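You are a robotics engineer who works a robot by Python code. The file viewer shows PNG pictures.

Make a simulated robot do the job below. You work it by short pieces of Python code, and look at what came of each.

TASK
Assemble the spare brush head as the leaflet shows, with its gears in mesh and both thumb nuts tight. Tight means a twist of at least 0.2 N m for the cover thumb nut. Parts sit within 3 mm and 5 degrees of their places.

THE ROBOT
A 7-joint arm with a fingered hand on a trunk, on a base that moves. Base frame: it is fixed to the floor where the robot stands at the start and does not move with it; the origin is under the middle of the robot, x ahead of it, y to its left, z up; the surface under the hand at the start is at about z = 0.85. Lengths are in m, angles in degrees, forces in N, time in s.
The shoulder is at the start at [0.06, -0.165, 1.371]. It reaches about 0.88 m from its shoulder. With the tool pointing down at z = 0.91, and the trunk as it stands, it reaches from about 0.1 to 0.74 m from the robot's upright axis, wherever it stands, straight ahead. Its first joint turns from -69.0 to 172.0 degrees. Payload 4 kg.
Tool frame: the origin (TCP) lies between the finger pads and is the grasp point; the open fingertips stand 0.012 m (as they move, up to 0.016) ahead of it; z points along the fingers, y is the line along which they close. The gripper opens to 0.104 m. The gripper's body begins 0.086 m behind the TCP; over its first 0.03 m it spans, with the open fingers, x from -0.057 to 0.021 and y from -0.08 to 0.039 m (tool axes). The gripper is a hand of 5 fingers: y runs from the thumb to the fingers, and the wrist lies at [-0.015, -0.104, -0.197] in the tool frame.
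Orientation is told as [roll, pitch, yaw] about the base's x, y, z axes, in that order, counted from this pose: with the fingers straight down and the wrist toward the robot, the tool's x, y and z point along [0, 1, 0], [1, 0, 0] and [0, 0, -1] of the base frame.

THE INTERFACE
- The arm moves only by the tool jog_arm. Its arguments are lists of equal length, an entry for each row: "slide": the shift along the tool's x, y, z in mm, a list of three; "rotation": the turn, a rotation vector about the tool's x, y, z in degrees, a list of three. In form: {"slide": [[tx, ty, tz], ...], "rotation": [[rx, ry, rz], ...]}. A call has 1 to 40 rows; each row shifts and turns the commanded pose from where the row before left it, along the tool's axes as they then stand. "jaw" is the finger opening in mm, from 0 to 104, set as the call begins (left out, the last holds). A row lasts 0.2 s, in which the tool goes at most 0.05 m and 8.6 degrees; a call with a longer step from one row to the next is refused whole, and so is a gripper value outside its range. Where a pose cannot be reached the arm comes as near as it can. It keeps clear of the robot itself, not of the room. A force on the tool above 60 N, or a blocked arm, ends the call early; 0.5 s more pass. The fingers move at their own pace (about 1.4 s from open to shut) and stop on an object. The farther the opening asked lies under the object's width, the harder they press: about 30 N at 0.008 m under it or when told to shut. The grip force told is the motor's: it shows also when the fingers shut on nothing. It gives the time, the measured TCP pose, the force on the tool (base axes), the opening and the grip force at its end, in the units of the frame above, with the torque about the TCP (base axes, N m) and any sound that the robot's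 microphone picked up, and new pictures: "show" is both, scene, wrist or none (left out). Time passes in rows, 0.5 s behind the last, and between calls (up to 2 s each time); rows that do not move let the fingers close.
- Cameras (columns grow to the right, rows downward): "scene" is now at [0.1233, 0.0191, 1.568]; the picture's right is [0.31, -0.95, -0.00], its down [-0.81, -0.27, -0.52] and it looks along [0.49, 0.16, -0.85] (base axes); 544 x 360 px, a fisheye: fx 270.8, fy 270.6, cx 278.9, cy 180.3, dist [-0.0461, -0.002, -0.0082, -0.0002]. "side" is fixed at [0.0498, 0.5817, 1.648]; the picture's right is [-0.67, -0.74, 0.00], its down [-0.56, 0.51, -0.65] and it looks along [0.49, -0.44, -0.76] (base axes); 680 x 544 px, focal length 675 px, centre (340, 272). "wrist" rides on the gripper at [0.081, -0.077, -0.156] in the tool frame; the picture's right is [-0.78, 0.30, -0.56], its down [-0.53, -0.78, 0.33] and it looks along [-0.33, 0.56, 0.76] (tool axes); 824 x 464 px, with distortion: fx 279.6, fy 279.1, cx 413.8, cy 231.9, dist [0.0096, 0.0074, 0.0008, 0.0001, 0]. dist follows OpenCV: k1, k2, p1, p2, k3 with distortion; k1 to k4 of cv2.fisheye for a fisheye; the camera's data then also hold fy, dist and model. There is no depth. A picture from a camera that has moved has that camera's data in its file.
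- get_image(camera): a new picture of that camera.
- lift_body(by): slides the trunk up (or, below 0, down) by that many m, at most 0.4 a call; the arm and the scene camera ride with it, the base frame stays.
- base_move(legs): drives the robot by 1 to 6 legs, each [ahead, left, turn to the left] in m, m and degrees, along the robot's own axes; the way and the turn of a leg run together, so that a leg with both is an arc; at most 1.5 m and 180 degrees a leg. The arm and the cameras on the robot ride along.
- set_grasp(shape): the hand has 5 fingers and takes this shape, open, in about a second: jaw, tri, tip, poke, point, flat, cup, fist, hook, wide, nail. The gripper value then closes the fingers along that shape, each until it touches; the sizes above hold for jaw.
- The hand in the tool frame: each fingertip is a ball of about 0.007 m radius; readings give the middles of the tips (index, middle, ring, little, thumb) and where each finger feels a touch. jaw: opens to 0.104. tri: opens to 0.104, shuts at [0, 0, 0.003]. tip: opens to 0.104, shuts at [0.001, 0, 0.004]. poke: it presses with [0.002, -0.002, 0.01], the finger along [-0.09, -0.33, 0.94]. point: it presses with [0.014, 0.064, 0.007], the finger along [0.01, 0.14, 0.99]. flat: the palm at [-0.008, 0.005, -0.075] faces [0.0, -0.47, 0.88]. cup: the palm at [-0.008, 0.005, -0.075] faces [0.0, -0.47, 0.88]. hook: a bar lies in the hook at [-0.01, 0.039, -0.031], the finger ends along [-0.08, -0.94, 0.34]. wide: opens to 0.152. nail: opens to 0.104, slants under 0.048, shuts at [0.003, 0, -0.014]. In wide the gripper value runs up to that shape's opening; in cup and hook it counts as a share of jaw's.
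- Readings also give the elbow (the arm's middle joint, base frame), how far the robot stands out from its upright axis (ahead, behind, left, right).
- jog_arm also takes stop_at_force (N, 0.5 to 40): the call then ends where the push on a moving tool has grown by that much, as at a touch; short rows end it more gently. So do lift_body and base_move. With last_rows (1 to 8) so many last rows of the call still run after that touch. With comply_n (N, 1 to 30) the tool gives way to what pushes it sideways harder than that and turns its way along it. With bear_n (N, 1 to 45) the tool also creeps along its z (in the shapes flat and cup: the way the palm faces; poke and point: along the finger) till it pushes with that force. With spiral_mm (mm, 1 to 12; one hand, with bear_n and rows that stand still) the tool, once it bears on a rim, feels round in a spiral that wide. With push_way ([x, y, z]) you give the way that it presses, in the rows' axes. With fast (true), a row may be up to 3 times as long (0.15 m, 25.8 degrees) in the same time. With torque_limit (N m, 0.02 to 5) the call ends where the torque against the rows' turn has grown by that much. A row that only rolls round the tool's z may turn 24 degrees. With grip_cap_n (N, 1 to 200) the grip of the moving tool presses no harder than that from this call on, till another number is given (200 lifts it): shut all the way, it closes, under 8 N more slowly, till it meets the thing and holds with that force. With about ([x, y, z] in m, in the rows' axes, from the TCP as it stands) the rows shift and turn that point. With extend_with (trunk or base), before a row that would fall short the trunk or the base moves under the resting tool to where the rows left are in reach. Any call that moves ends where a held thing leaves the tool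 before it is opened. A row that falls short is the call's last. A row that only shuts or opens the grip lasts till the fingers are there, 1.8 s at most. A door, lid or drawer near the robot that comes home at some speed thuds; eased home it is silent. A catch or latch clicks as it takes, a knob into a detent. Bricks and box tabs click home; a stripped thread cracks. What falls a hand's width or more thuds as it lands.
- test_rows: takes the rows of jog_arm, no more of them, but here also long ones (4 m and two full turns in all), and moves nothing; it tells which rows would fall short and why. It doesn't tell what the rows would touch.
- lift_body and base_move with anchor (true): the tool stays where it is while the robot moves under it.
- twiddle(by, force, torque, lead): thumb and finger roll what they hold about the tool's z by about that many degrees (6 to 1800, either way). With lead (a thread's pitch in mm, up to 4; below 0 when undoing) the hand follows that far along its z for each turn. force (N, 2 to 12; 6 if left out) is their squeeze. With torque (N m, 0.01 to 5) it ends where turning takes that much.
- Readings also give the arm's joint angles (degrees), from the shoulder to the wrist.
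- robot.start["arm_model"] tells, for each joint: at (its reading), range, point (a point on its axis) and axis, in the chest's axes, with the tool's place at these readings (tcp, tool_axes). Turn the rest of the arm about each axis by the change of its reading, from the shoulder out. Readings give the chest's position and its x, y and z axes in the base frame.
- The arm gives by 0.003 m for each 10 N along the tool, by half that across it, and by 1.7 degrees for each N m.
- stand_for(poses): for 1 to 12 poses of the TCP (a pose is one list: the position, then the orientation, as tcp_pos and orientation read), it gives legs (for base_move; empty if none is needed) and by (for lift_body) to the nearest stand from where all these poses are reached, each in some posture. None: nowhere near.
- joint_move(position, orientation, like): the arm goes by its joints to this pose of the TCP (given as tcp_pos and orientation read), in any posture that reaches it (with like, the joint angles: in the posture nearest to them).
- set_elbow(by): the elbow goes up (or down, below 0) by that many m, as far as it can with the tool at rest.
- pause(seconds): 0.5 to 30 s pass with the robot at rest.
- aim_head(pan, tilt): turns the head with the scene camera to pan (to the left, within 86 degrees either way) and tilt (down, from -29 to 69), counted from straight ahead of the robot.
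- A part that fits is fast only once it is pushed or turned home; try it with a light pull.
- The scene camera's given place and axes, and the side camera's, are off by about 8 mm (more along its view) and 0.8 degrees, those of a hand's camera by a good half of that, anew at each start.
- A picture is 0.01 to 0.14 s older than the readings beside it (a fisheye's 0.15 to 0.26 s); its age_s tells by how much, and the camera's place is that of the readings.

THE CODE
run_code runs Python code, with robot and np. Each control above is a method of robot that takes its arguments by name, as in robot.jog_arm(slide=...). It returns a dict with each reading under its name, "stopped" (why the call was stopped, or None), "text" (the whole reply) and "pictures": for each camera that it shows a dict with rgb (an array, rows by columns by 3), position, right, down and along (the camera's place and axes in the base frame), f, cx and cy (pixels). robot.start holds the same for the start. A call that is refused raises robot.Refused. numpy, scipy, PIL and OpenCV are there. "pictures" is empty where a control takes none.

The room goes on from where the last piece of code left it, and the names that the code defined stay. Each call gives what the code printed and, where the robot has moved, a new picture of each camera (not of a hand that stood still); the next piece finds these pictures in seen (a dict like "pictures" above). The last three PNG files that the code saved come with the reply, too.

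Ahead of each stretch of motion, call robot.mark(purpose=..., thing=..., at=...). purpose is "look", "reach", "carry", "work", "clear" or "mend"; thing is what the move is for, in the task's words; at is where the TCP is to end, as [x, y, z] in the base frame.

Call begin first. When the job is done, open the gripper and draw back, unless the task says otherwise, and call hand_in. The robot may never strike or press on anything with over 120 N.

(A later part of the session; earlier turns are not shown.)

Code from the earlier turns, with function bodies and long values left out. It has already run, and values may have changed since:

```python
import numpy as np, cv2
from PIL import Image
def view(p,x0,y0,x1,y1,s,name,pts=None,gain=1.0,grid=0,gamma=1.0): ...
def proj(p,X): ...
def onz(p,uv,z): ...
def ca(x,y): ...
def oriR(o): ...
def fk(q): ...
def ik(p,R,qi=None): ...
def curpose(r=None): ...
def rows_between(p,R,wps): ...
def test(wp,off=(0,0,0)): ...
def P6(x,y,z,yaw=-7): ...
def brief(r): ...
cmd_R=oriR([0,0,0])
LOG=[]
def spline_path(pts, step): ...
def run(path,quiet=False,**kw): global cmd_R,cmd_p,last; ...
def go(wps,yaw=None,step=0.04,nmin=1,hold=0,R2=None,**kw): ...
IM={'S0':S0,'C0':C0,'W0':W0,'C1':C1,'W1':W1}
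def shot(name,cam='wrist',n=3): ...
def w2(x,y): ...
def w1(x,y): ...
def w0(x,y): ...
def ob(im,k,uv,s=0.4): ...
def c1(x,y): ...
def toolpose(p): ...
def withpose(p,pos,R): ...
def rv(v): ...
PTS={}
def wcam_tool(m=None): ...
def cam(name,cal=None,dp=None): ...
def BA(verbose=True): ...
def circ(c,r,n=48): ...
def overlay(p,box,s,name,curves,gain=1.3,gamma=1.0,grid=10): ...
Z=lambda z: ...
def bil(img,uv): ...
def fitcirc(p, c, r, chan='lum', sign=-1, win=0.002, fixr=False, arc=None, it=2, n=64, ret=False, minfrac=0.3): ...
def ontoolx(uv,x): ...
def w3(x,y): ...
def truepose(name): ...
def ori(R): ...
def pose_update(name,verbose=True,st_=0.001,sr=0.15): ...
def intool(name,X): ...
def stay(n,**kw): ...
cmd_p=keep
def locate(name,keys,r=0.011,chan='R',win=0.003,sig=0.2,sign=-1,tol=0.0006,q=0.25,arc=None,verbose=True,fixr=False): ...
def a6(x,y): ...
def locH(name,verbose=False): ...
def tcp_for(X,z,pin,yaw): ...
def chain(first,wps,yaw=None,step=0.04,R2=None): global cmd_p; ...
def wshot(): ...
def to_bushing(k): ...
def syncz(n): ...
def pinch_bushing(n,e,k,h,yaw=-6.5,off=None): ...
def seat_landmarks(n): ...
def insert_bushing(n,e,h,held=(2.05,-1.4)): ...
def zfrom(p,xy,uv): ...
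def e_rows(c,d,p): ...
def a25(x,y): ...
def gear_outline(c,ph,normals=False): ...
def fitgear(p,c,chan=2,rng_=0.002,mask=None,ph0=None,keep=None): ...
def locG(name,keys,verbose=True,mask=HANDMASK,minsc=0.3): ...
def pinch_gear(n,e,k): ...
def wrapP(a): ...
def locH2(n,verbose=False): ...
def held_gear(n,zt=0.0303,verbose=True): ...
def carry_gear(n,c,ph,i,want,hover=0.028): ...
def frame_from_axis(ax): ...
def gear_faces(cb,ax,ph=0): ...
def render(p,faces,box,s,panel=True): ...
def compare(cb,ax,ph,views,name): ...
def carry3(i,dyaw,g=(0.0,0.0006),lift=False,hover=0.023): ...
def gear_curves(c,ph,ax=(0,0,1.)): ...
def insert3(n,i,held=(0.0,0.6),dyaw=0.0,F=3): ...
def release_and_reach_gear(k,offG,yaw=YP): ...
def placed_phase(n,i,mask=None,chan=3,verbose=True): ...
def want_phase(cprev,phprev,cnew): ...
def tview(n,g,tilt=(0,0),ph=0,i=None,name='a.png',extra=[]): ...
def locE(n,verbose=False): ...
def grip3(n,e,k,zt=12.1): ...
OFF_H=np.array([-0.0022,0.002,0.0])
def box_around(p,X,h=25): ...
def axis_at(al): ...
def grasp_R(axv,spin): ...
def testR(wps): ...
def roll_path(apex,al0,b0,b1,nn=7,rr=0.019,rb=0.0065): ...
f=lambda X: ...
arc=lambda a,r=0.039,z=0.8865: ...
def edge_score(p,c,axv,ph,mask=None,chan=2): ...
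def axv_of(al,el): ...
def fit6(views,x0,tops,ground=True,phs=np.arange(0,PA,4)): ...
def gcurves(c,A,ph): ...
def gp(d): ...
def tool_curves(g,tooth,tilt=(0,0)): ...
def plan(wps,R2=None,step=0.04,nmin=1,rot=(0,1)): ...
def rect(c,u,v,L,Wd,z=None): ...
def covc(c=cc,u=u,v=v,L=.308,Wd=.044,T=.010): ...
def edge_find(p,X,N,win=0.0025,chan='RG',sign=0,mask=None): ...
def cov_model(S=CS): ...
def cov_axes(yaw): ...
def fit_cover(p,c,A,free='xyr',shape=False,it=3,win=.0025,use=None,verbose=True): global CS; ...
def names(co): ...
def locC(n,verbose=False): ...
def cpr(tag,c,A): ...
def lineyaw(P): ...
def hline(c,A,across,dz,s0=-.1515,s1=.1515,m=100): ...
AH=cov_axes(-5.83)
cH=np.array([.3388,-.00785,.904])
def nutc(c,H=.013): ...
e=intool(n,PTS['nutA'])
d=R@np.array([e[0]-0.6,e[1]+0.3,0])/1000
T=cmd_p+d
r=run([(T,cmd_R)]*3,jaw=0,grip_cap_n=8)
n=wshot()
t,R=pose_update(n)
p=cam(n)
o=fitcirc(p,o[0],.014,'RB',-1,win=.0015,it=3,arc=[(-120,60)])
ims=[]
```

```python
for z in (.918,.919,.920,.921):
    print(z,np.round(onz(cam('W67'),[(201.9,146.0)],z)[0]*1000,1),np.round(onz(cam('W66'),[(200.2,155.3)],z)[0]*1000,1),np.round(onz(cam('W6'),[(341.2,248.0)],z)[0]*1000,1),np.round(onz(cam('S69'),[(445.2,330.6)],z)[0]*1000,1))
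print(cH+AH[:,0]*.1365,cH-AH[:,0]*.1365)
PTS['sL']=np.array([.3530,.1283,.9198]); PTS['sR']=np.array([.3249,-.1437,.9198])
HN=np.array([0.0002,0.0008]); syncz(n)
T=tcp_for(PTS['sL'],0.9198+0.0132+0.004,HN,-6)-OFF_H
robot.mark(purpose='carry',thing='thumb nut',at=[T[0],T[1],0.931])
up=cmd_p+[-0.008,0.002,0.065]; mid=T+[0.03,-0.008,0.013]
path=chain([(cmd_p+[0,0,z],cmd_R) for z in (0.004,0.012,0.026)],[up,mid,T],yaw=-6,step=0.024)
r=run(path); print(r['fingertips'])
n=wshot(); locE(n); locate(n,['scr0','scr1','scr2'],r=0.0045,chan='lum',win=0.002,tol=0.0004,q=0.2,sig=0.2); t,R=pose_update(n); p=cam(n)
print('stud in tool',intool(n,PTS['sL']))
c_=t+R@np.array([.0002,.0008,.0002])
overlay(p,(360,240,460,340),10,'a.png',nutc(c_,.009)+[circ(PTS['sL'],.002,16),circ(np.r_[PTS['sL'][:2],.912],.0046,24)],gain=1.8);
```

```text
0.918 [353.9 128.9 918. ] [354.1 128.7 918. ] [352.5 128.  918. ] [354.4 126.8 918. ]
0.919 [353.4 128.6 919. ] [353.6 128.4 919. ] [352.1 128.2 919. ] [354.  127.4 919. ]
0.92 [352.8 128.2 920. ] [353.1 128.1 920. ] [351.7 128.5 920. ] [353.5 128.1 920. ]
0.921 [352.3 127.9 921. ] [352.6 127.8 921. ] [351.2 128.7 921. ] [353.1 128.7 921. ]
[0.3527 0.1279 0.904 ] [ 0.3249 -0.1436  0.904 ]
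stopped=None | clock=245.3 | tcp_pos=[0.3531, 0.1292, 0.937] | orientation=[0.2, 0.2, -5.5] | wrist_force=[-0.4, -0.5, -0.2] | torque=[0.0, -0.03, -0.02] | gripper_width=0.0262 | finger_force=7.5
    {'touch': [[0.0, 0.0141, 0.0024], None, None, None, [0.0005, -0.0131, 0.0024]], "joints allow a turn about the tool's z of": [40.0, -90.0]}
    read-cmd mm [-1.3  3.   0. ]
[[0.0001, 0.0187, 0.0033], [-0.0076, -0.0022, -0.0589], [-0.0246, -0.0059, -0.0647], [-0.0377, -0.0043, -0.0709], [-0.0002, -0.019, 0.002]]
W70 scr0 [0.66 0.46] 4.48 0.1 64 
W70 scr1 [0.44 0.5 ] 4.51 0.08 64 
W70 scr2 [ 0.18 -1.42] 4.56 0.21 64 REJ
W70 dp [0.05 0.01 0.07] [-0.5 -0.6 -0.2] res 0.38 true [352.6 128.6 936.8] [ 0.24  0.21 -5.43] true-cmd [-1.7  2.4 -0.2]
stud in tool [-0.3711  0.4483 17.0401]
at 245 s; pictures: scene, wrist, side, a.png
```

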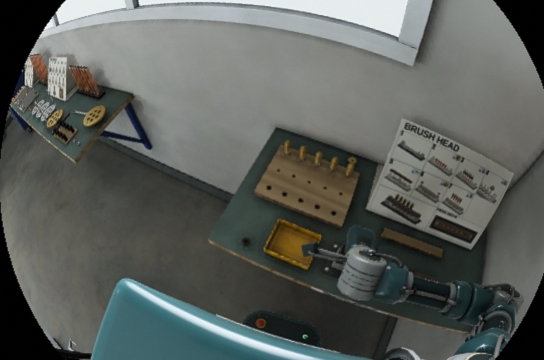

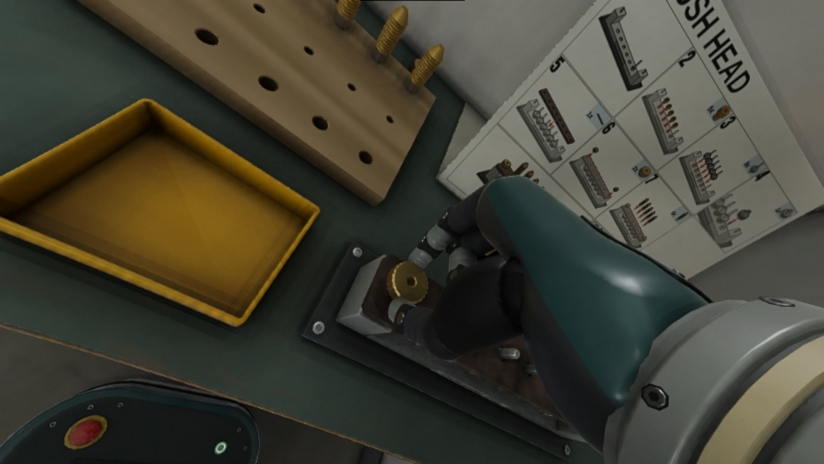

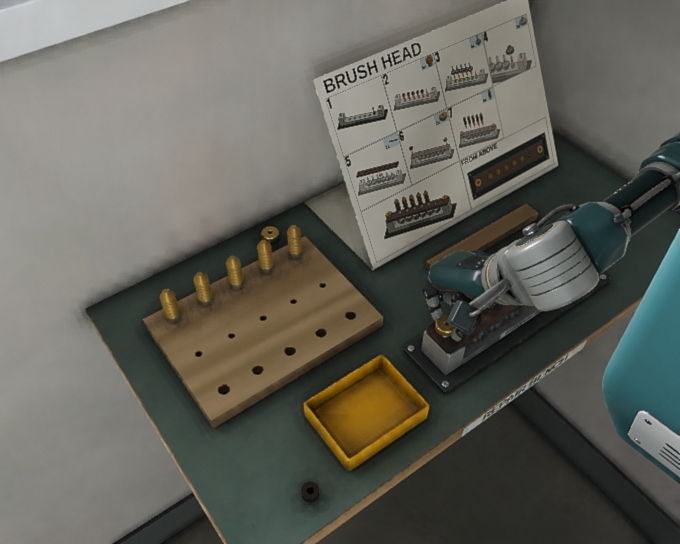

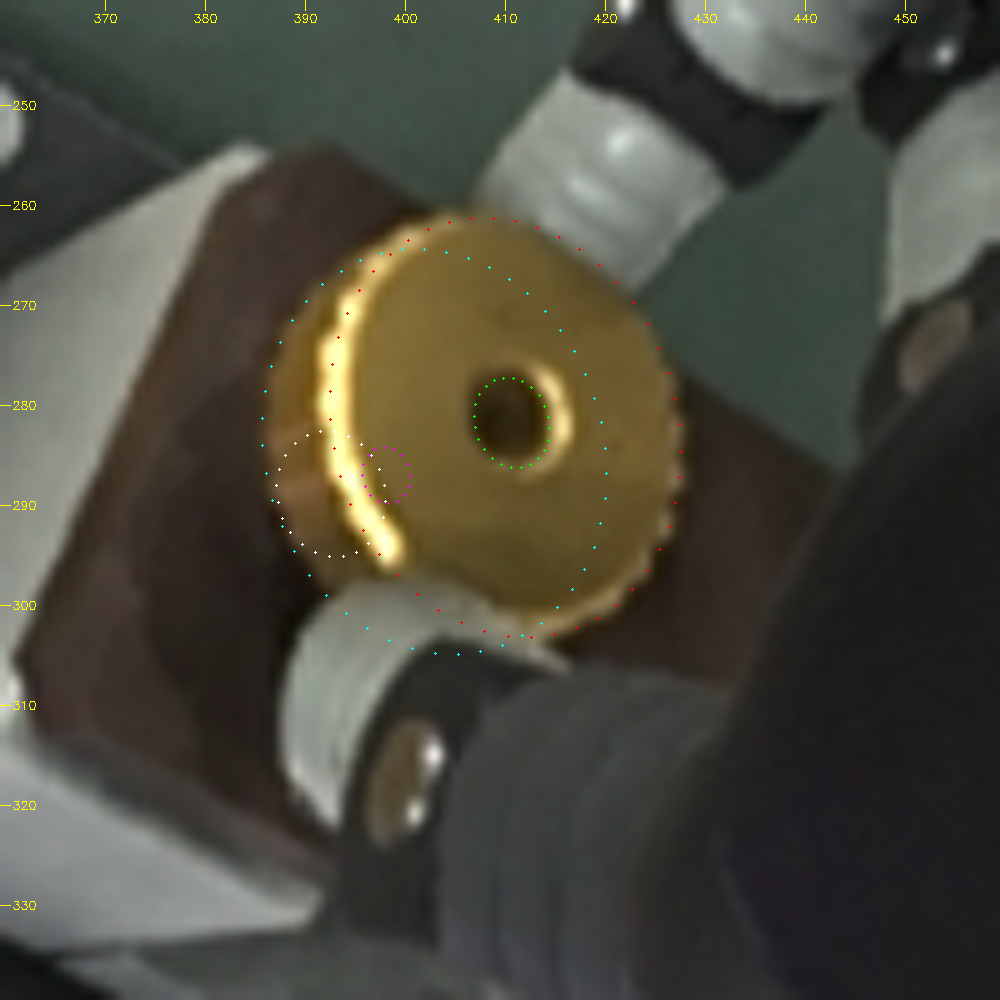

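```python
PTS['sL']=np.array([.3528,.1282,.920]); e=intool(n,PTS['sL']); syncz(n)
d=R@np.array([e[0]-0.3,e[1]-0.85,0])/1000; d[2]=0; print(d*1000)
r=run([(cmd_p+d+[0,0,-z/1000],cmd_R) for z in [0.5,2,3.5,5,6.5,8,9.5,11]],stop_at_force=2.5)
n=wshot(); locE(n); locate(n,['scr0','scr1'],r=0.0045,chan='lum',win=0.002,tol=0.0004,q=0.2,sig=0.2); t,R=pose_update(n); p=cam(n)
print('stud in tool',intool(n,PTS['sL']))
c_=t+R@np.array([.0002,.0008,.0002])
overlay(p,(360,240,460,340),10,'a.png',nutc(c_,.009),gain=1.8);
```

```text
[-0.6641 -0.7292  0.    ]
stopped=stopped in row 8: the force on the tool changed by as much as was asked; the commanded pose now lies on the row's line, as far along as the tool got | clock=247.4 | tcp_pos=[0.352, 0.1277, 0.9302] | orientation=[0.2, 0.2, -5.6] | wrist_force=[1.7, 0.3, -0.1] | torque=[0.0, 0.0, -0.01] | gripper_width=0.0273 | finger_force=8.1
    {'touch': [[0.001, 0.0134, 0.0028], None, None, None, [-0.0006, -0.013, 0.002]], "joints allow a turn about the tool's z of": [40.0, -90.0], 'stopped in row 8': "the force on the tool changed by as much as was asked; the commanded pose now lies on the row's line, as far along as the tool got"}
    read-cmd mm [-1.7  2.2  4.4]
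W71 scr0 [0.26 0.7 ] 4.49 0.1 64 
W71 scr1 [0.18 0.73] 4.54 0.1 64 
W71 dp [-0.04  0.02  0.14] [-0.1 -0.6 -0. ] res 0.23 true [351.9 127.1 930.2] [ 0.16  0.22 -5.46] true-cmd [-1.8  1.6  4.3]
stud in tool [ 1.2035  0.854  10.1662]
at 247 s; pictures: scene, wrist, side, a.png
```

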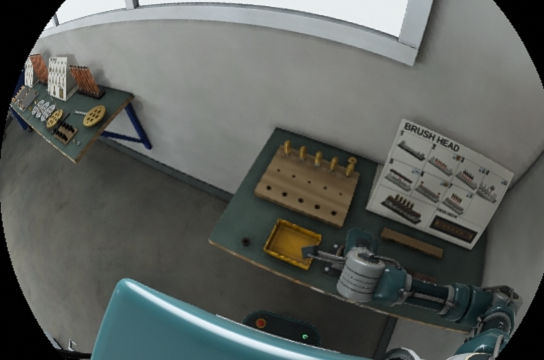

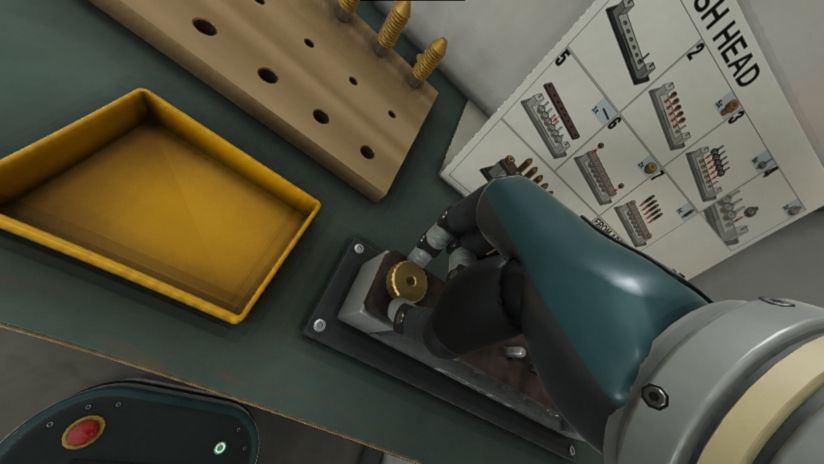

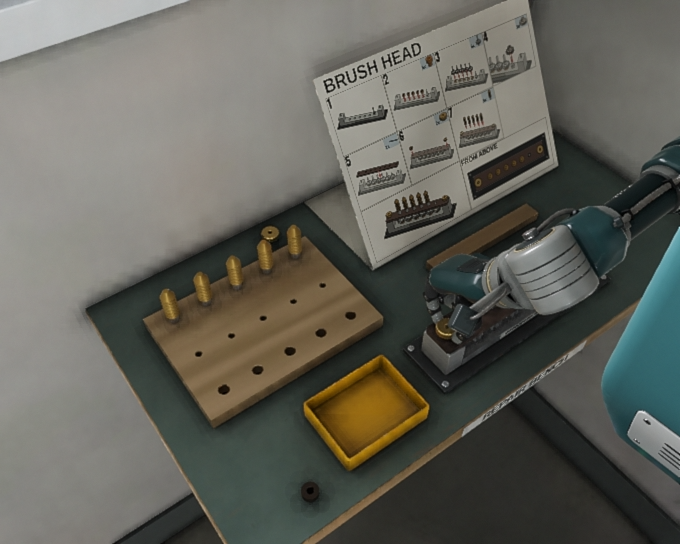

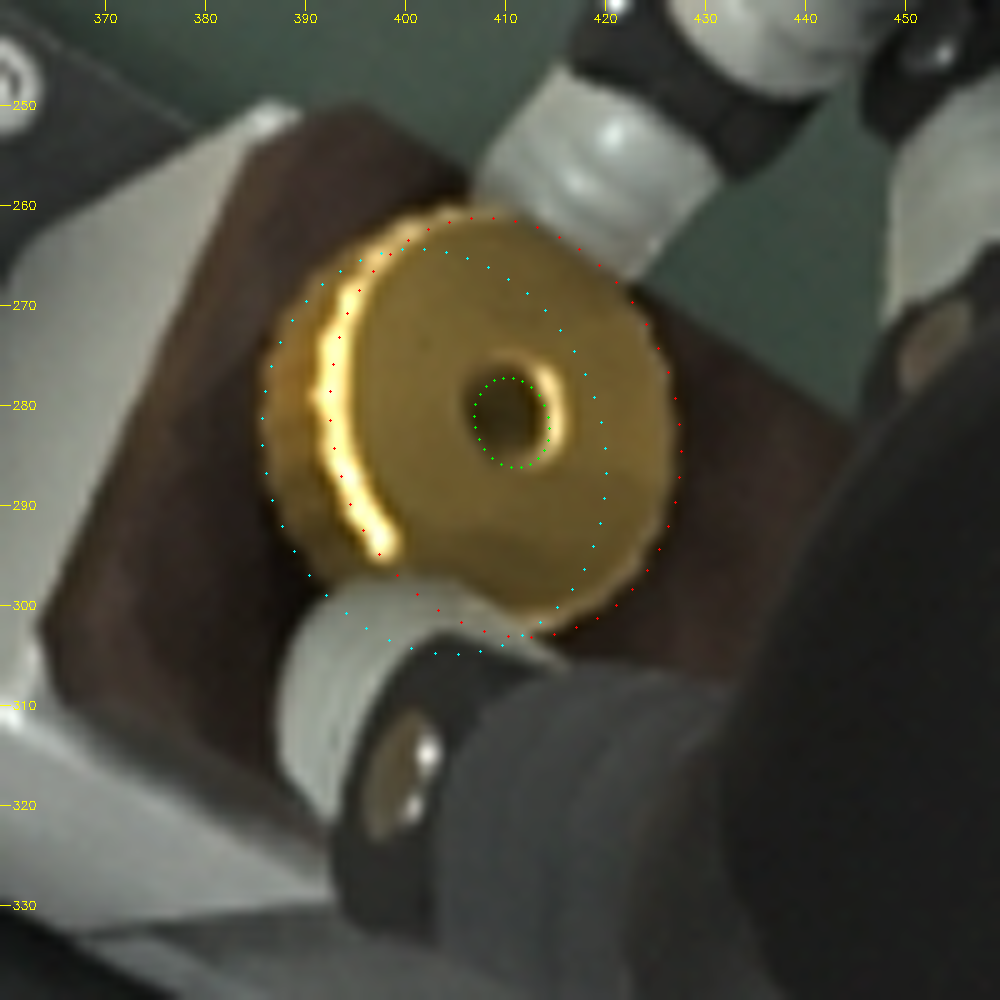

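```python
syncz(n)
robot.mark(purpose='work',thing='thumb nut',at=[.3528,.1282,.9252])
r=robot.twiddle(by=720,force=6,torque=0.3,lead=1.0); last=r; print(r['text'])
n=wshot(); locE(n); locate(n,['scr0','scr1'],r=0.0045,chan='lum',win=0.002,tol=0.0004,q=0.2,sig=0.2); t,R=pose_update(n); p=cam(n)
def nut_z(n,S,z0=.928):
    p=cam(n); out=[]
    for z in np.arange(.921,.933,.001):
        o=fitcirc(p,np.r_[S[:2],z],.0033,'lum',1,win=.0012,it=2)
        if o is not None: out.append((np.linalg.norm(o[0][:2]-S[:2]),z,o[1],o[2]))
    return min(out)
print(nut_z(n,PTS['sL']))
overlay(p,(360,240,460,340),10,'a.png',nutc(np.r_[PTS['sL'][:2],.928],.009),gain=1.8);
```

```text
clock: 281.5
tcp_pos: [0.35, 0.1267, 0.9279]
orientation: [0.3, 0.3, -6.0]
wrist_force: [-0.2, -0.3, 0.0]
torque: [0.0, 0.02, 0.01]
gripper_width: 0.0344
finger_force: 0.2
shape: tip
fingertips: [[0.0055, 0.0219, 0.0032], [-0.0086, -0.0023, -0.0512], [-0.0252, -0.0068, -0.0585], [-0.0374, -0.0061, -0.0665], [-0.0057, -0.0211, 0.0019]]
joint angles: [35.7, 47.0, -88.4, 130.0, 0.0, -86.5, 93.8]
elbow: [0.2039, -0.1904, 1.167]
trunk travel left (down, up): [-0.864, 0.046]
robot x, y, heading: [-0.0033, 0.2101, 0.2]
stands out: [0.4, 0.24, 0.24, 0.467]
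chest position: [0.0018, 0.2069, 1.3684]
chest axes: [[1.0, -0.0002, -0.0015], [0.0002, 1.0, 0.0024], [0.0015, -0.0024, 1.0]]
head pan, tilt: [18.2, 58.7]
fingers rolled: 721.0
strokes: 17
W72 scr0 [-0.93  0.11] 4.42 0.11 64 
W72 scr1 [-1.14  0.1 ] 4.53 0.1 64 
W72 dp [0.04 0.01 0.1 ] [ 1.1 -0.2 -0.2] res 0.42 true [351.1 126.5 927.7] [ 0.33  0.31 -5.9 ] true-cmd [-2.6  1.1 -2.5]
(np.float64(0.0001743542612952366), np.float64(0.928), np.float64(0.003241543162691152), 0.11031767612329534)
at 281 s; pictures: scene, wrist, side, a.png
```

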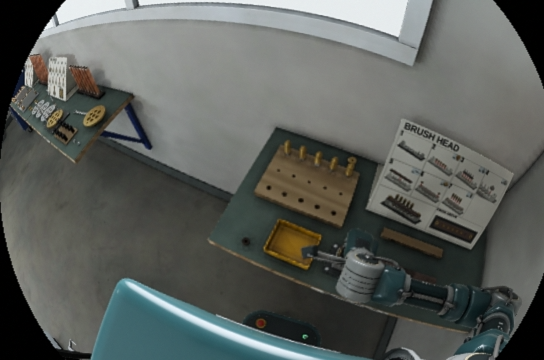

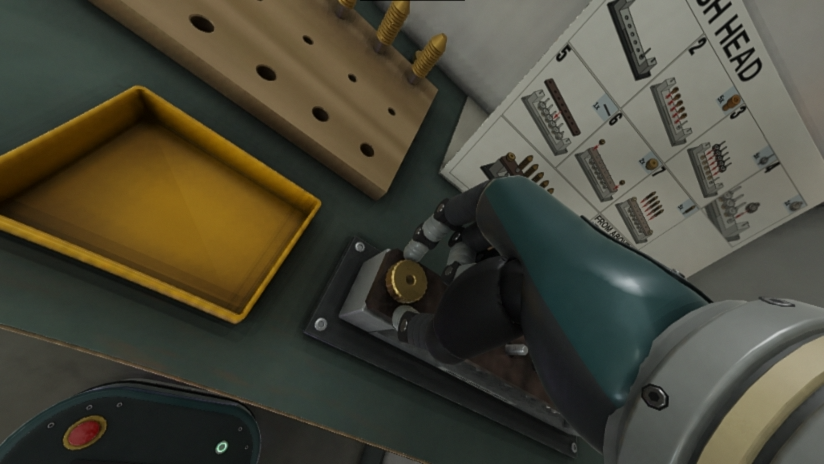

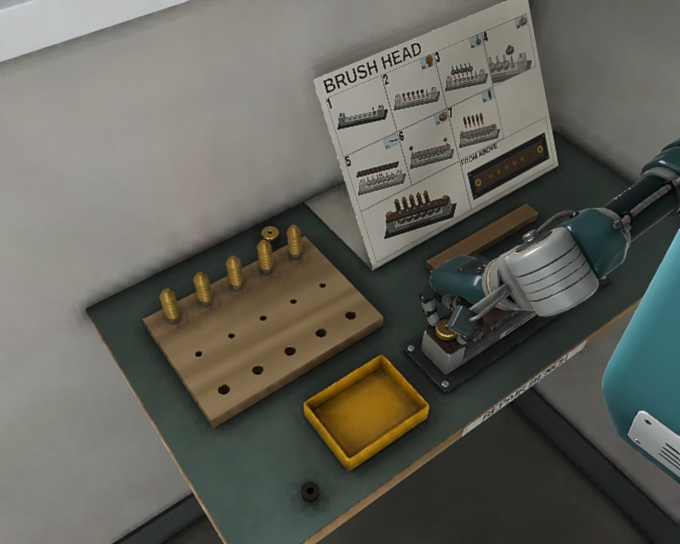

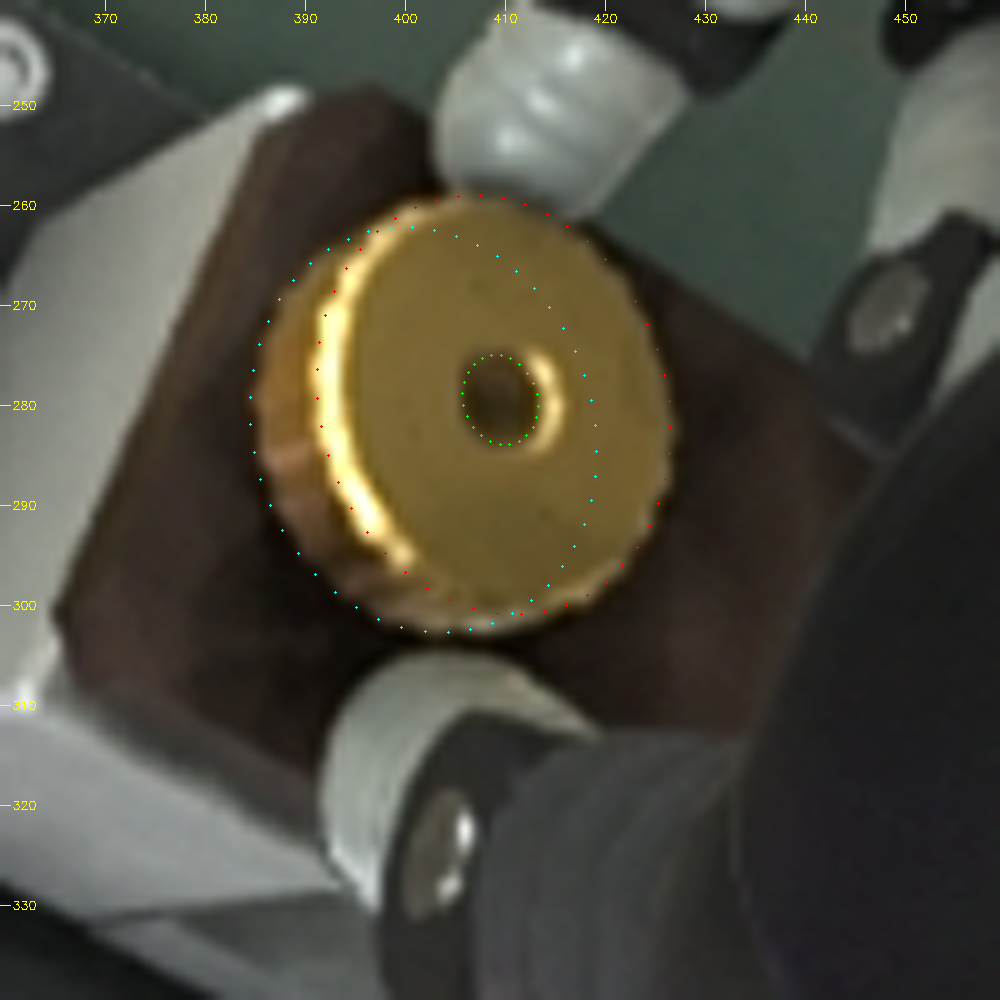

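```python
def resync(n,off=np.array([-0.0022,0.0017,0.0])):
    global cmd_p
    t,R=truepose(n); cmd_p=t-off
resync(n); e=intool(n,np.r_[PTS['sL'][:2],.928]); print(e)
d=R@np.array([e[0]-0.4,e[1]-0.6,0])/1000; d[2]=0
run([(cmd_p+d,cmd_R)],quiet=True)
r=robot.twiddle(by=1260,force=6,torque=0.3,lead=1.0); last=r; print(r['text'])
n=wshot(); locE(n); locate(n,['scr0','scr1'],r=0.0045,chan='lum',win=0.002,tol=0.0004,q=0.2,sig=0.2); t,R=pose_update(n); p=cam(n)
nz=nut_z(n,PTS['sL']); print(nz, intool(n,np.r_[PTS['sL'][:2],nz[1]]))
overlay(p,(360,240,460,340),10,'a.png',nutc(np.r_[PTS['sL'][:2],nz[1]],.009),gain=1.8);
```

```text
[ 1.8563  1.4999 -0.3382]
clock: 351.3
tcp_pos: [0.3449, 0.145, 0.9208]
orientation: [1.1, 0.7, -25.5]
wrist_force: [-0.7, 0.5, 0.1]
mean force: [1.23, 1.8, 2.53]
torque: [-0.01, 0.0, 0.0]
gripper_width: 0.0916
finger_force: 0.2
shape: tip
fingertips: [[0.0, 0.0522, 0.0043], [-0.0085, -0.0042, -0.0485], [-0.0247, -0.0075, -0.0563], [-0.036, -0.0081, -0.0623], [0.0003, -0.053, 0.0028]]
joint angles: [2.7, 27.6, -53.7, 125.8, -18.0, -98.2, 79.6]
elbow: [0.088, -0.1024, 1.0593]
trunk travel left (down, up): [-0.865, 0.045]
robot x, y, heading: [-0.0033, 0.21, 0.2]
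stands out: [0.402, 0.24, 0.24, 0.386]
chest position: [0.0015, 0.2069, 1.369]
chest axes: [[1.0, -0.0001, -0.0009], [0.0001, 1.0, 0.0019], [0.0009, -0.0019, 1.0]]
head pan, tilt: [18.2, 58.7]
fingers rolled: 614.0
strokes: 14
W73 scr0 [-1.52  1.14] 4.41 0.12 64 
W73 scr1 [-1.38  1.2 ] 4.48 0.09 64 
W73 dp [-0.06 -0.01  0.21] [ 1.3 -0.8  0.5] res 0.17 true [346.2 144.2 921.3] [  1.05   0.67 -25.29] true-cmd [-8.1 18.  -6.3]
(np.float64(0.0003308957110680464), np.float64(0.927), np.float64(0.003204638710181236), 0.10058703814861499) [-11.5141  12.6897  -6.0339]
at 351 s; pictures: scene, wrist, side, a.png
```

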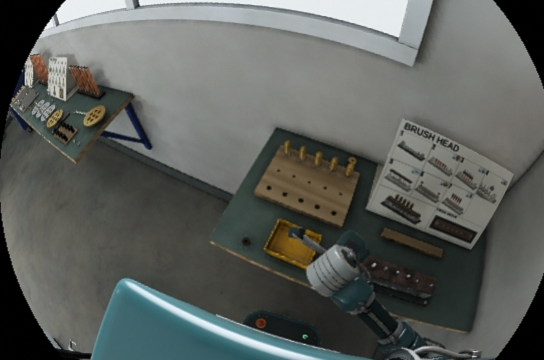

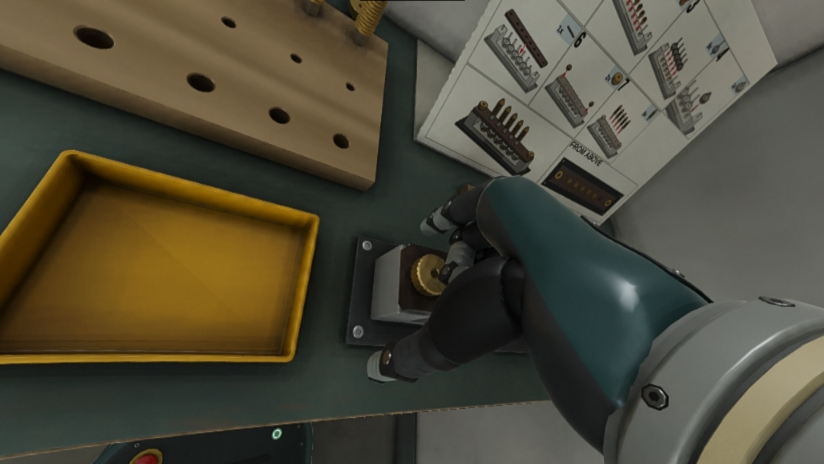

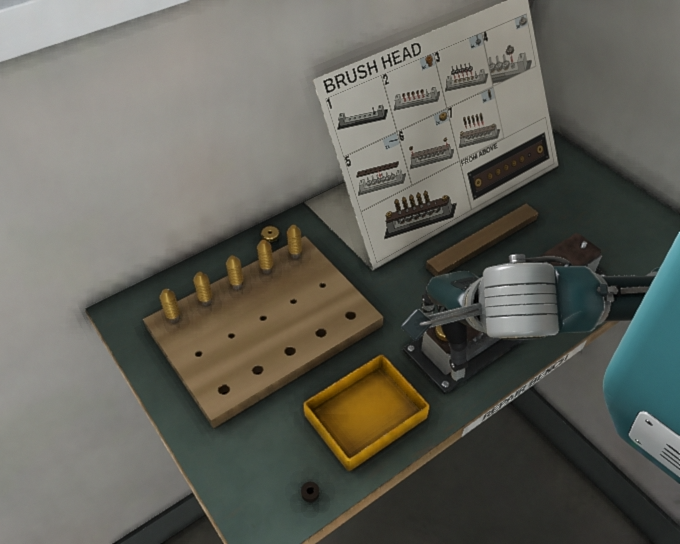

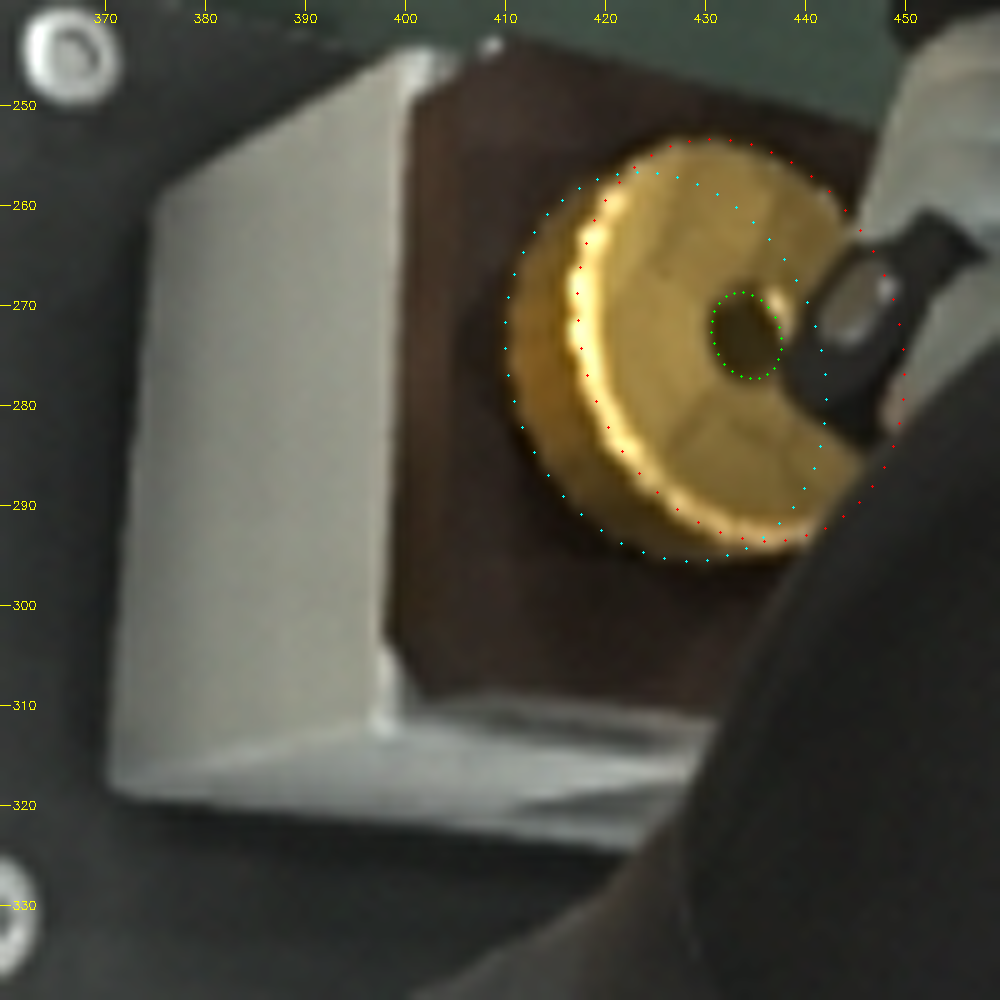

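```python
print({k:v for k,v in r.items() if k not in ('pictures','text')})
shot('S73','side',n=4); view(IM['S73'],380,230,560,410,6,'b.png',gain=1.7,grid=20)
for nm in ['W71','W72','W73']:
    q=cam(nm); out=[]
    for z in np.arange(.924,.9315,.0005):
        o=fitcirc(q,np.r_[PTS['sL'][:2],z],.0033,'lum',1,win=.0012,it=2)
        out.append((round(np.linalg.norm(o[0][:2]-PTS['sL'][:2])*1000,2),round(z*1000,1)))
    print(nm,sorted(out)[:2])
q=cam('W73')
for zc in (.912,.9135):
    pass
cv_=np.array([.3388,-.0078,.912])
a=overlay(q,(355,230,465,340),7,None,[hline(cv_,AH,-.024,0),hline(cv_,AH,.024,0),np.array([cv_+AH[:,0]*.1505+AH[:,1]*s for s in np.linspace(-.024,.024,30)])],gain=1.8)
b=overlay(cam('W72'),(345,230,455,340),7,None,[hline(cv_,AH,-.024,0),hline(cv_,AH,.024,0),np.array([cv_+AH[:,0]*.1505+AH[:,1]*s for s in np.linspace(-.024,.024,30)])],gain=1.8)
Image.fromarray(np.hstack([a,b])).save('a.png')
```

```text
{'stopped': None, 'clock': 351.3, 'tcp_pos': [0.3449, 0.145, 0.9208], 'orientation': [1.1, 0.7, -25.5], 'wrist_force': [-0.7, 0.5, 0.1], 'mean force': [1.23, 1.8, 2.53], 'torque': [-0.01, 0.0, 0.0], 'gripper_width': 0.0916, 'finger_force': 0.2, 'shape': 'tip', 'fingertips': [[0.0, 0.0522, 0.0043], [-0.0085, -0.0042, -0.0485], [-0.0247, -0.0075, -0.0563], [-0.036, -0.0081, -0.0623], [0.0003, -0.053, 0.0028]], 'joint angles': [2.7, 27.6, -53.7, 125.8, -18.0, -98.2, 79.6], 'elbow': [0.088, -0.1024, 1.0593], 'trunk travel left (down, up)': [-0.865, 0.045], 'robot x, y, heading': [-0.0033, 0.21, 0.2], 'stands out': [0.402, 0.24, 0.24, 0.386], 'chest position': [0.0015, 0.2069, 1.369], 'chest axes': [[1.0, -0.0001, -0.0009], [0.0001, 1.0, 0.0019], [0.0009, -0.0019, 1.0]], 'head pan, tilt': [18.2, 58.7], 'fingers rolled': 614.0, 'strokes': 14}
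W71 [(np.float64(0.15), np.float64(931.0)), (np.float64(0.2), np.float64(930.5))]
W72 [(np.float64(0.17), np.float64(928.0)), (np.float64(0.21), np.float64(928.5))]
W73 [(np.float64(0.21), np.float64(926.5)), (np.float64(0.33), np.float64(927.0))]
at 351 s; pictures: b.png, a.png
```

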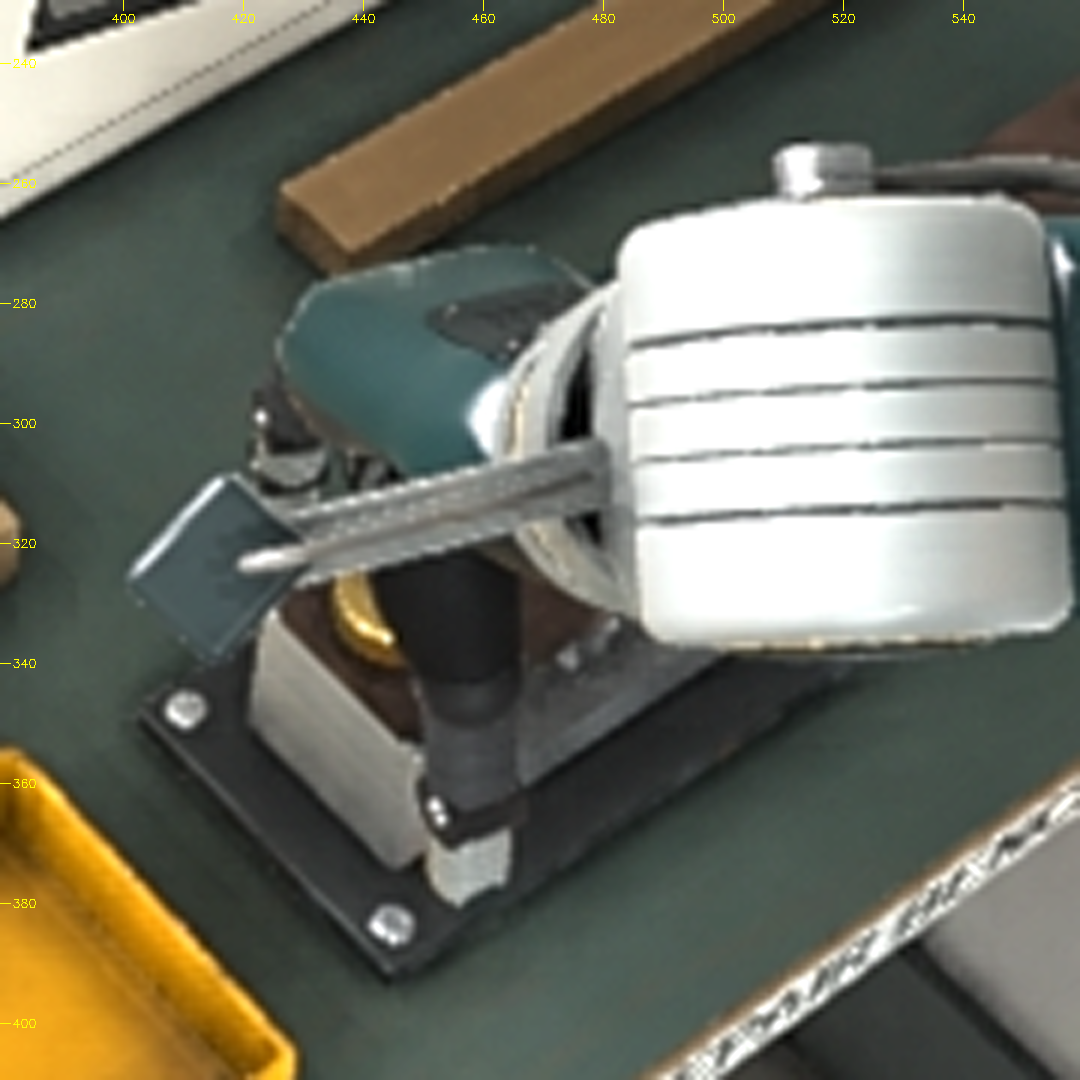

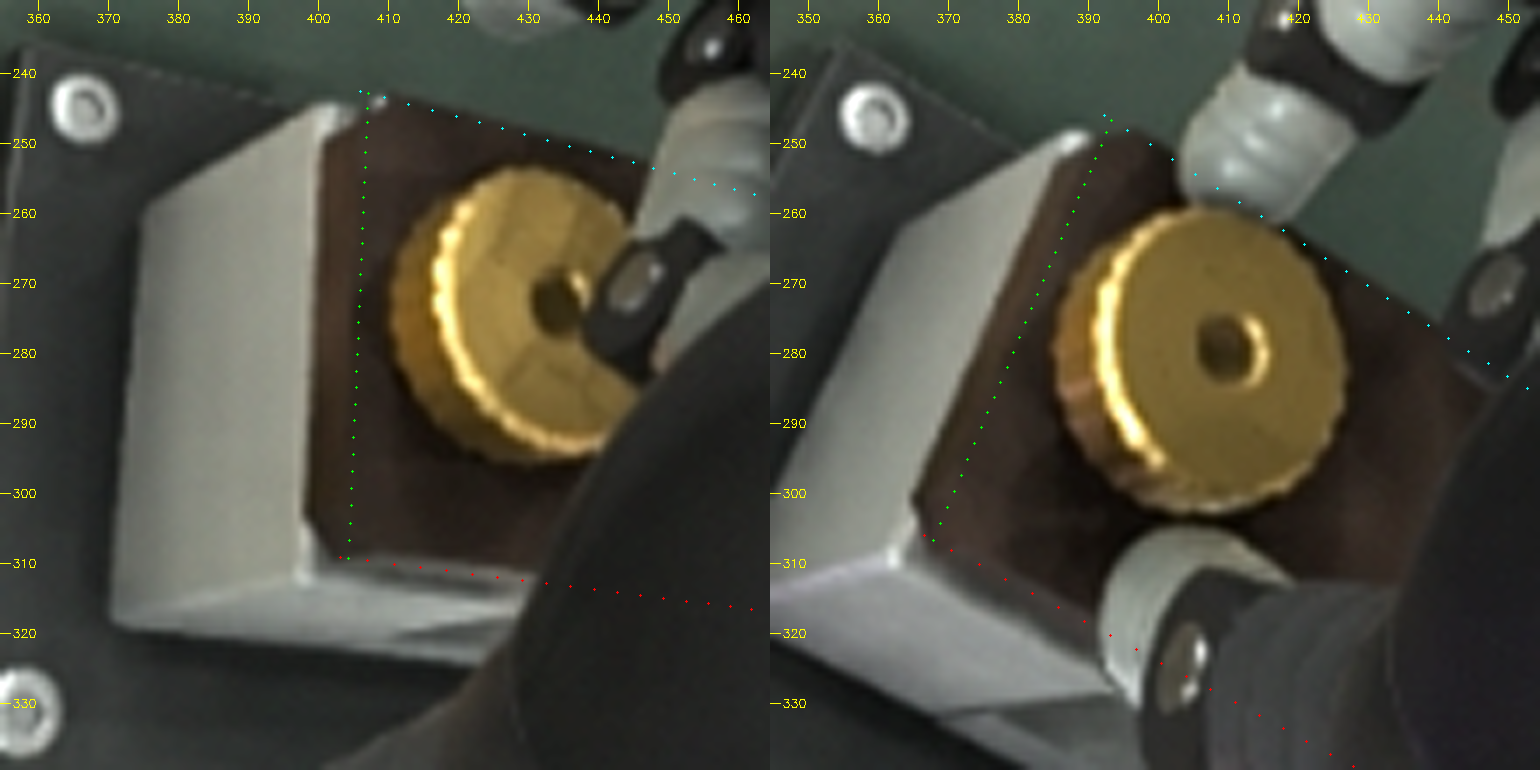

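```python
for j in robot.start['arm_model']['joints'] if isinstance(robot.start['arm_model'],dict) and 'joints' in robot.start['arm_model'] else []: print(j['range'],end=' ')
print()
S_=PTS['sL']
for ys in [(20,-10),(20,-30),(20,-45),(35,-25)]:
    print(ys,test([P6(.350,.135,.95,-10),P6(S_[0],S_[1],.95,ys[0]),P6(S_[0],S_[1],.9257,ys[0]),P6(S_[0],S_[1],.9257,(ys[0]+ys[1])/2),P6(S_[0],S_[1],.9257,ys[1])]).split('\n')[0])
```

```text
(20, -10) every row is in reach
(20, -30) every row is in reach
(20, -45) every row is in reach
(35, -25) every row is in reach
at 351 s; pictures: scene, wrist, side
```

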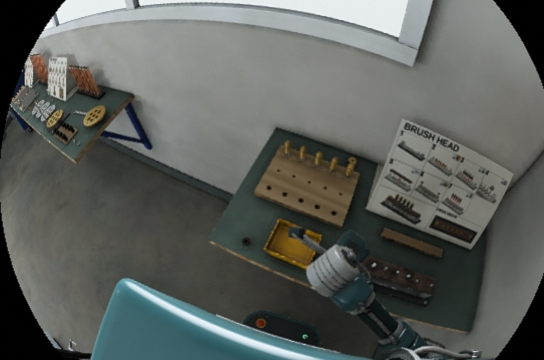

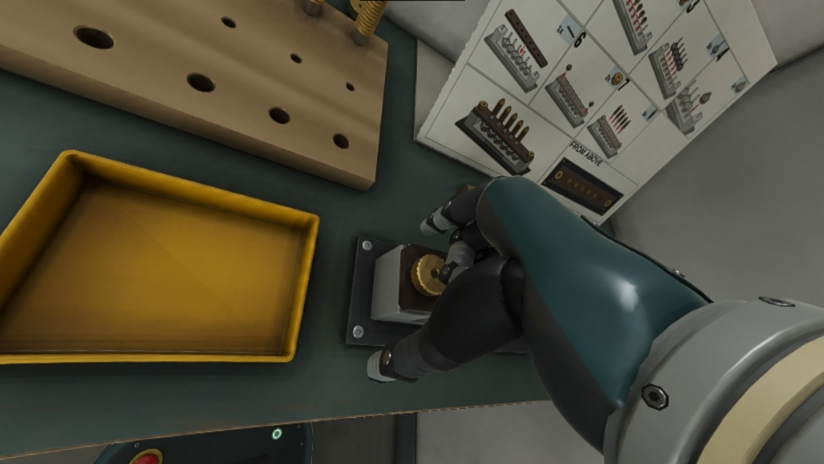

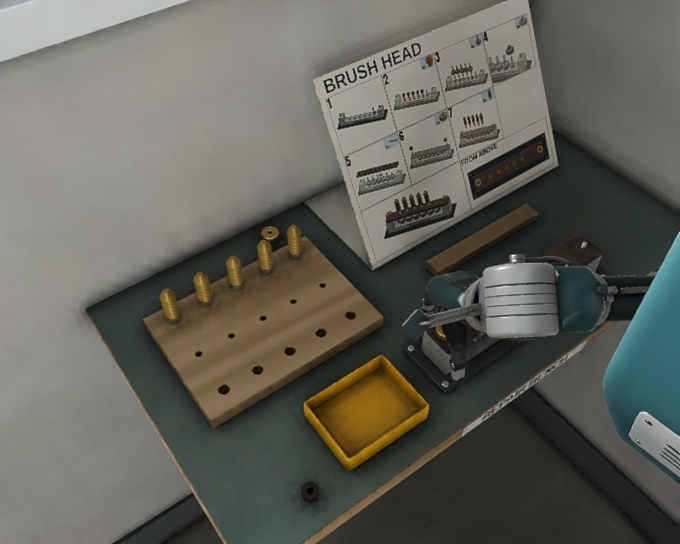

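```python
resync(n); cmd_R=oriR(np.array(last['orientation'])-[0.25,0.25,0.3])
T=tcp_for(PTS['sL'],0.946,(-0.0002,0.001),20)-OFF_H
robot.mark(purpose='mend',thing='thumb nut',at=[T[0],T[1],0.926])
path=plan([cmd_p+[0.001,-0.003,0.018],T],oriR([0,0,20]),0.02,rot=(0.15,1))
r=run(path); 
last=robot.set_grasp(shape='tri'); print(last['tcp_pos'],last['orientation'],last['elbow'])
def locS(n,keys=['scr0','scr1','scr2']):
    locE(n); locate(n,keys,r=0.0045,chan='lum',win=0.002,tol=0.0004,q=0.2,sig=0.2); return pose_update(n)
n=wshot(); t,R=locS(n); p=cam(n)
NL=np.r_[PTS['sL'][:2],.926]; print(intool(n,NL))
overlay(p,(340,240,460,340),9,'a.png',nutc(NL,.009),gain=1.8);
```

```text
stopped=None | clock=353.6 | tcp_pos=[0.3517, 0.1269, 0.9469] | orientation=[0.5, 0.1, 20.1] | wrist_force=[0.6, 0.3, -0.2] | torque=[0.02, 0.03, 0.03] | gripper_width=0.0916 | finger_force=0.1
    {"joints allow a turn about the tool's z of": [100.0, -280.0]}
    read-cmd mm [-2.3  0.9  0.9]
[0.3521, 0.1275, 0.9449] [0.7, 0.1, 19.9] [0.1149, -0.2071, 1.1471]
W74 scr0 [-0.21  0.29] 4.22 0.16 64 
W74 scr1 [-0.02  0.37] 4.44 0.09 63 
W74 dp [-0.01 -0.01  0.03] [-0.  -0.3  0.3] res 0.06 true [352.1 127.2 945.2] [ 0.69  0.09 19.93] true-cmd [-1.9  1.2 -0.8]
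[ 0.4444  1.0675 19.2459]
at 356 s; pictures: scene, wrist, side, a.png
```

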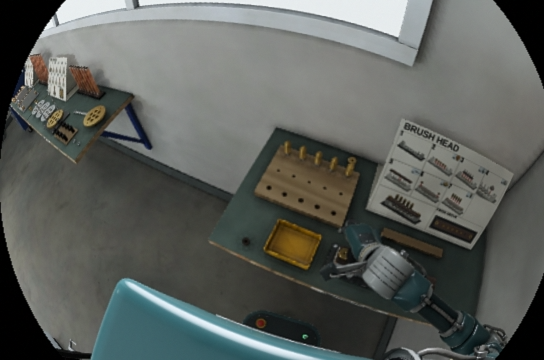

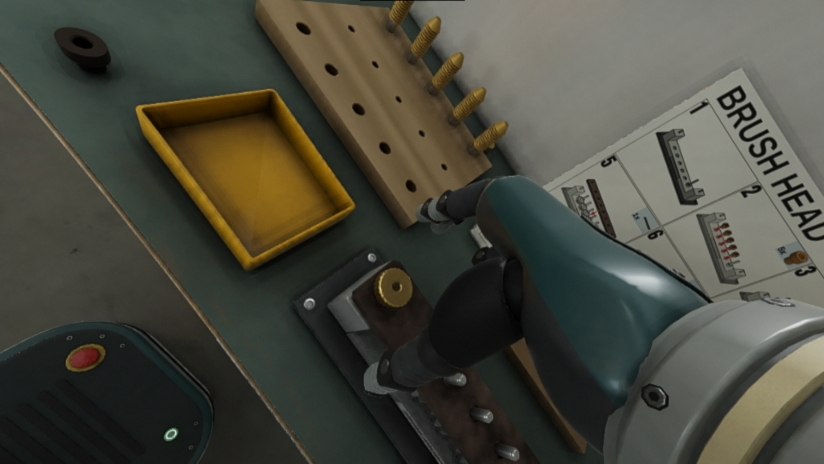

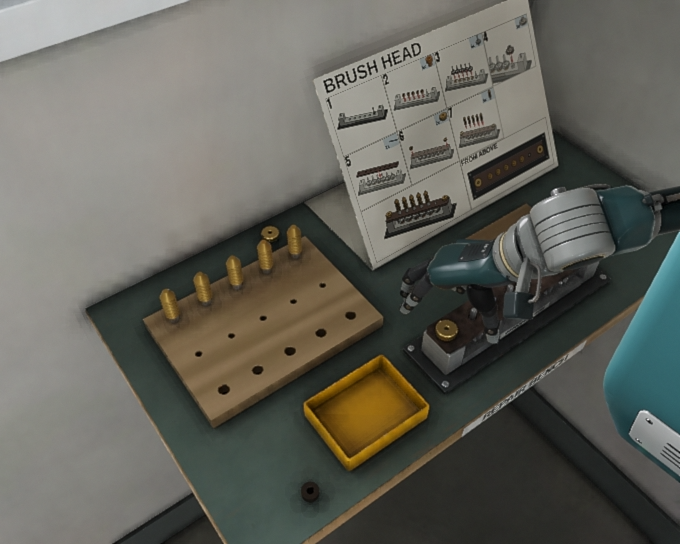

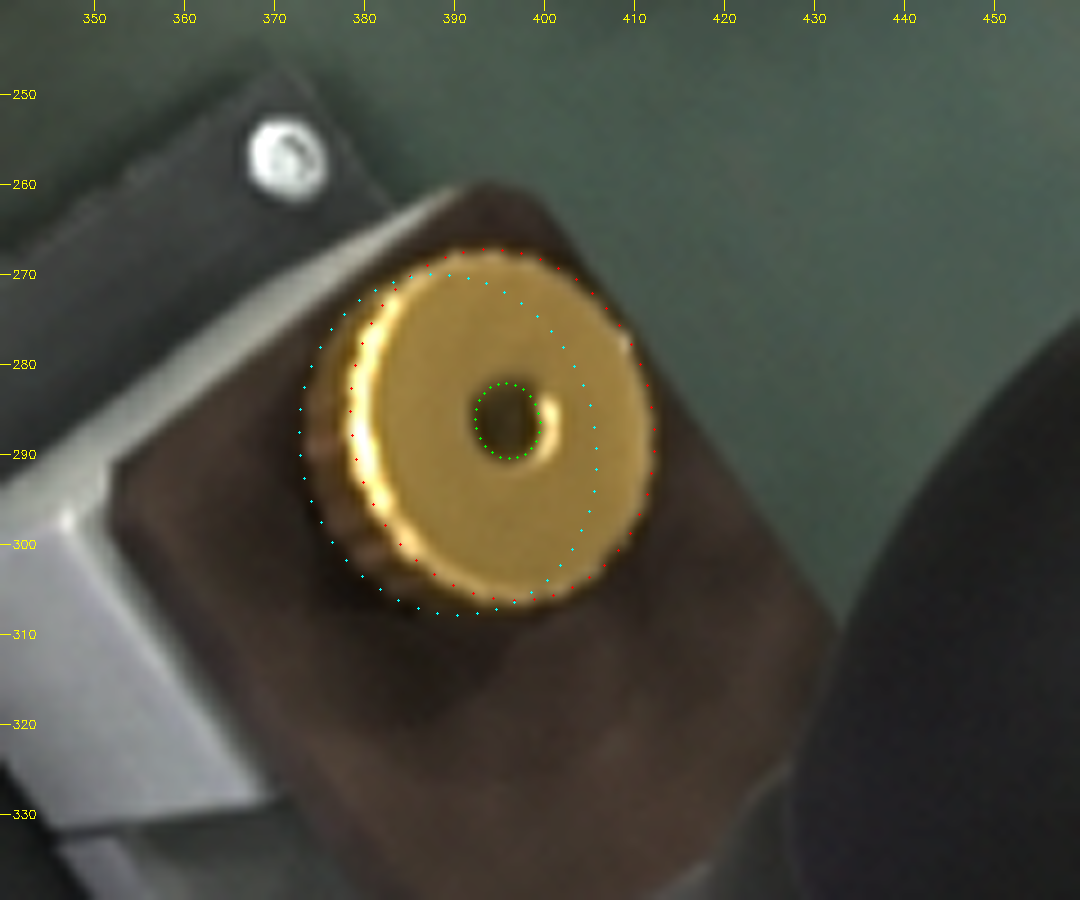

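```python
e=intool(n,NL); syncz(n)
d=R@np.array([e[0]+0.2,e[1]-1.0,0])/1000; d[2]=-(e[2]+0.2)/1000
T=cmd_p+d
r=run([(cmd_p+d*[1,1,k],cmd_R) for k in (.15,.4,.7,.9,1)],jaw=40,quiet=True); print(r['tcp_pos'],r['wrist_force'],r['gripper_width'])
r=run([(T,cmd_R)]*4,jaw=0,grip_cap_n=26); print(r['fingertips'])
n=wshot(); t,R=locS(n); p=cam(n); print(intool(n,NL))
overlay(p,(360,240,460,340),9,'a.png',nutc(NL,.009),gain=1.8);
```

```text
[0.351, 0.1282, 0.9267] [0.1, 0.1, 0.0] 0.0414
stopped=None | clock=361.8 | tcp_pos=[0.3512, 0.1277, 0.9258] | orientation=[0.1, 0.1, 20.5] | wrist_force=[-0.1, -0.6, 0.6] | torque=[0.0, -0.03, 0.01] | gripper_width=0.0181 | finger_force=26.3
    {'mean force': [-0.15, -0.11, -0.04], 'touch': [[0.0067, 0.0133, 0.0043], [-0.0064, 0.0125, 0.003], None, None, [-0.0008, -0.0117, 0.0039]], "joints allow a turn about the tool's z of": [100.0, -270.0]}
    read-cmd mm [-2.6  1.   0. ]
[[0.0094, 0.0166, 0.0039], [-0.0075, 0.0159, 0.0036], [-0.0249, -0.0066, -0.0631], [-0.0364, -0.007, -0.0682], [0.0012, -0.0173, 0.0033]]
W75 scr0 [-0.36  0.18] 4.43 0.09 64 
W75 scr1 [-0.48  0.27] 4.47 0.1 64 
W75 dp [-0.01  0.    0.02] [ 0.5 -0.2 -0.1] res 0.05 true [351.7 127.5 925.7] [ 0.1   0.11 20.52] true-cmd [-2.1  0.8 -0.1]
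[ 0.3072  1.2762 -0.3507]
at 362 s; pictures: scene, wrist, side, a.png
```

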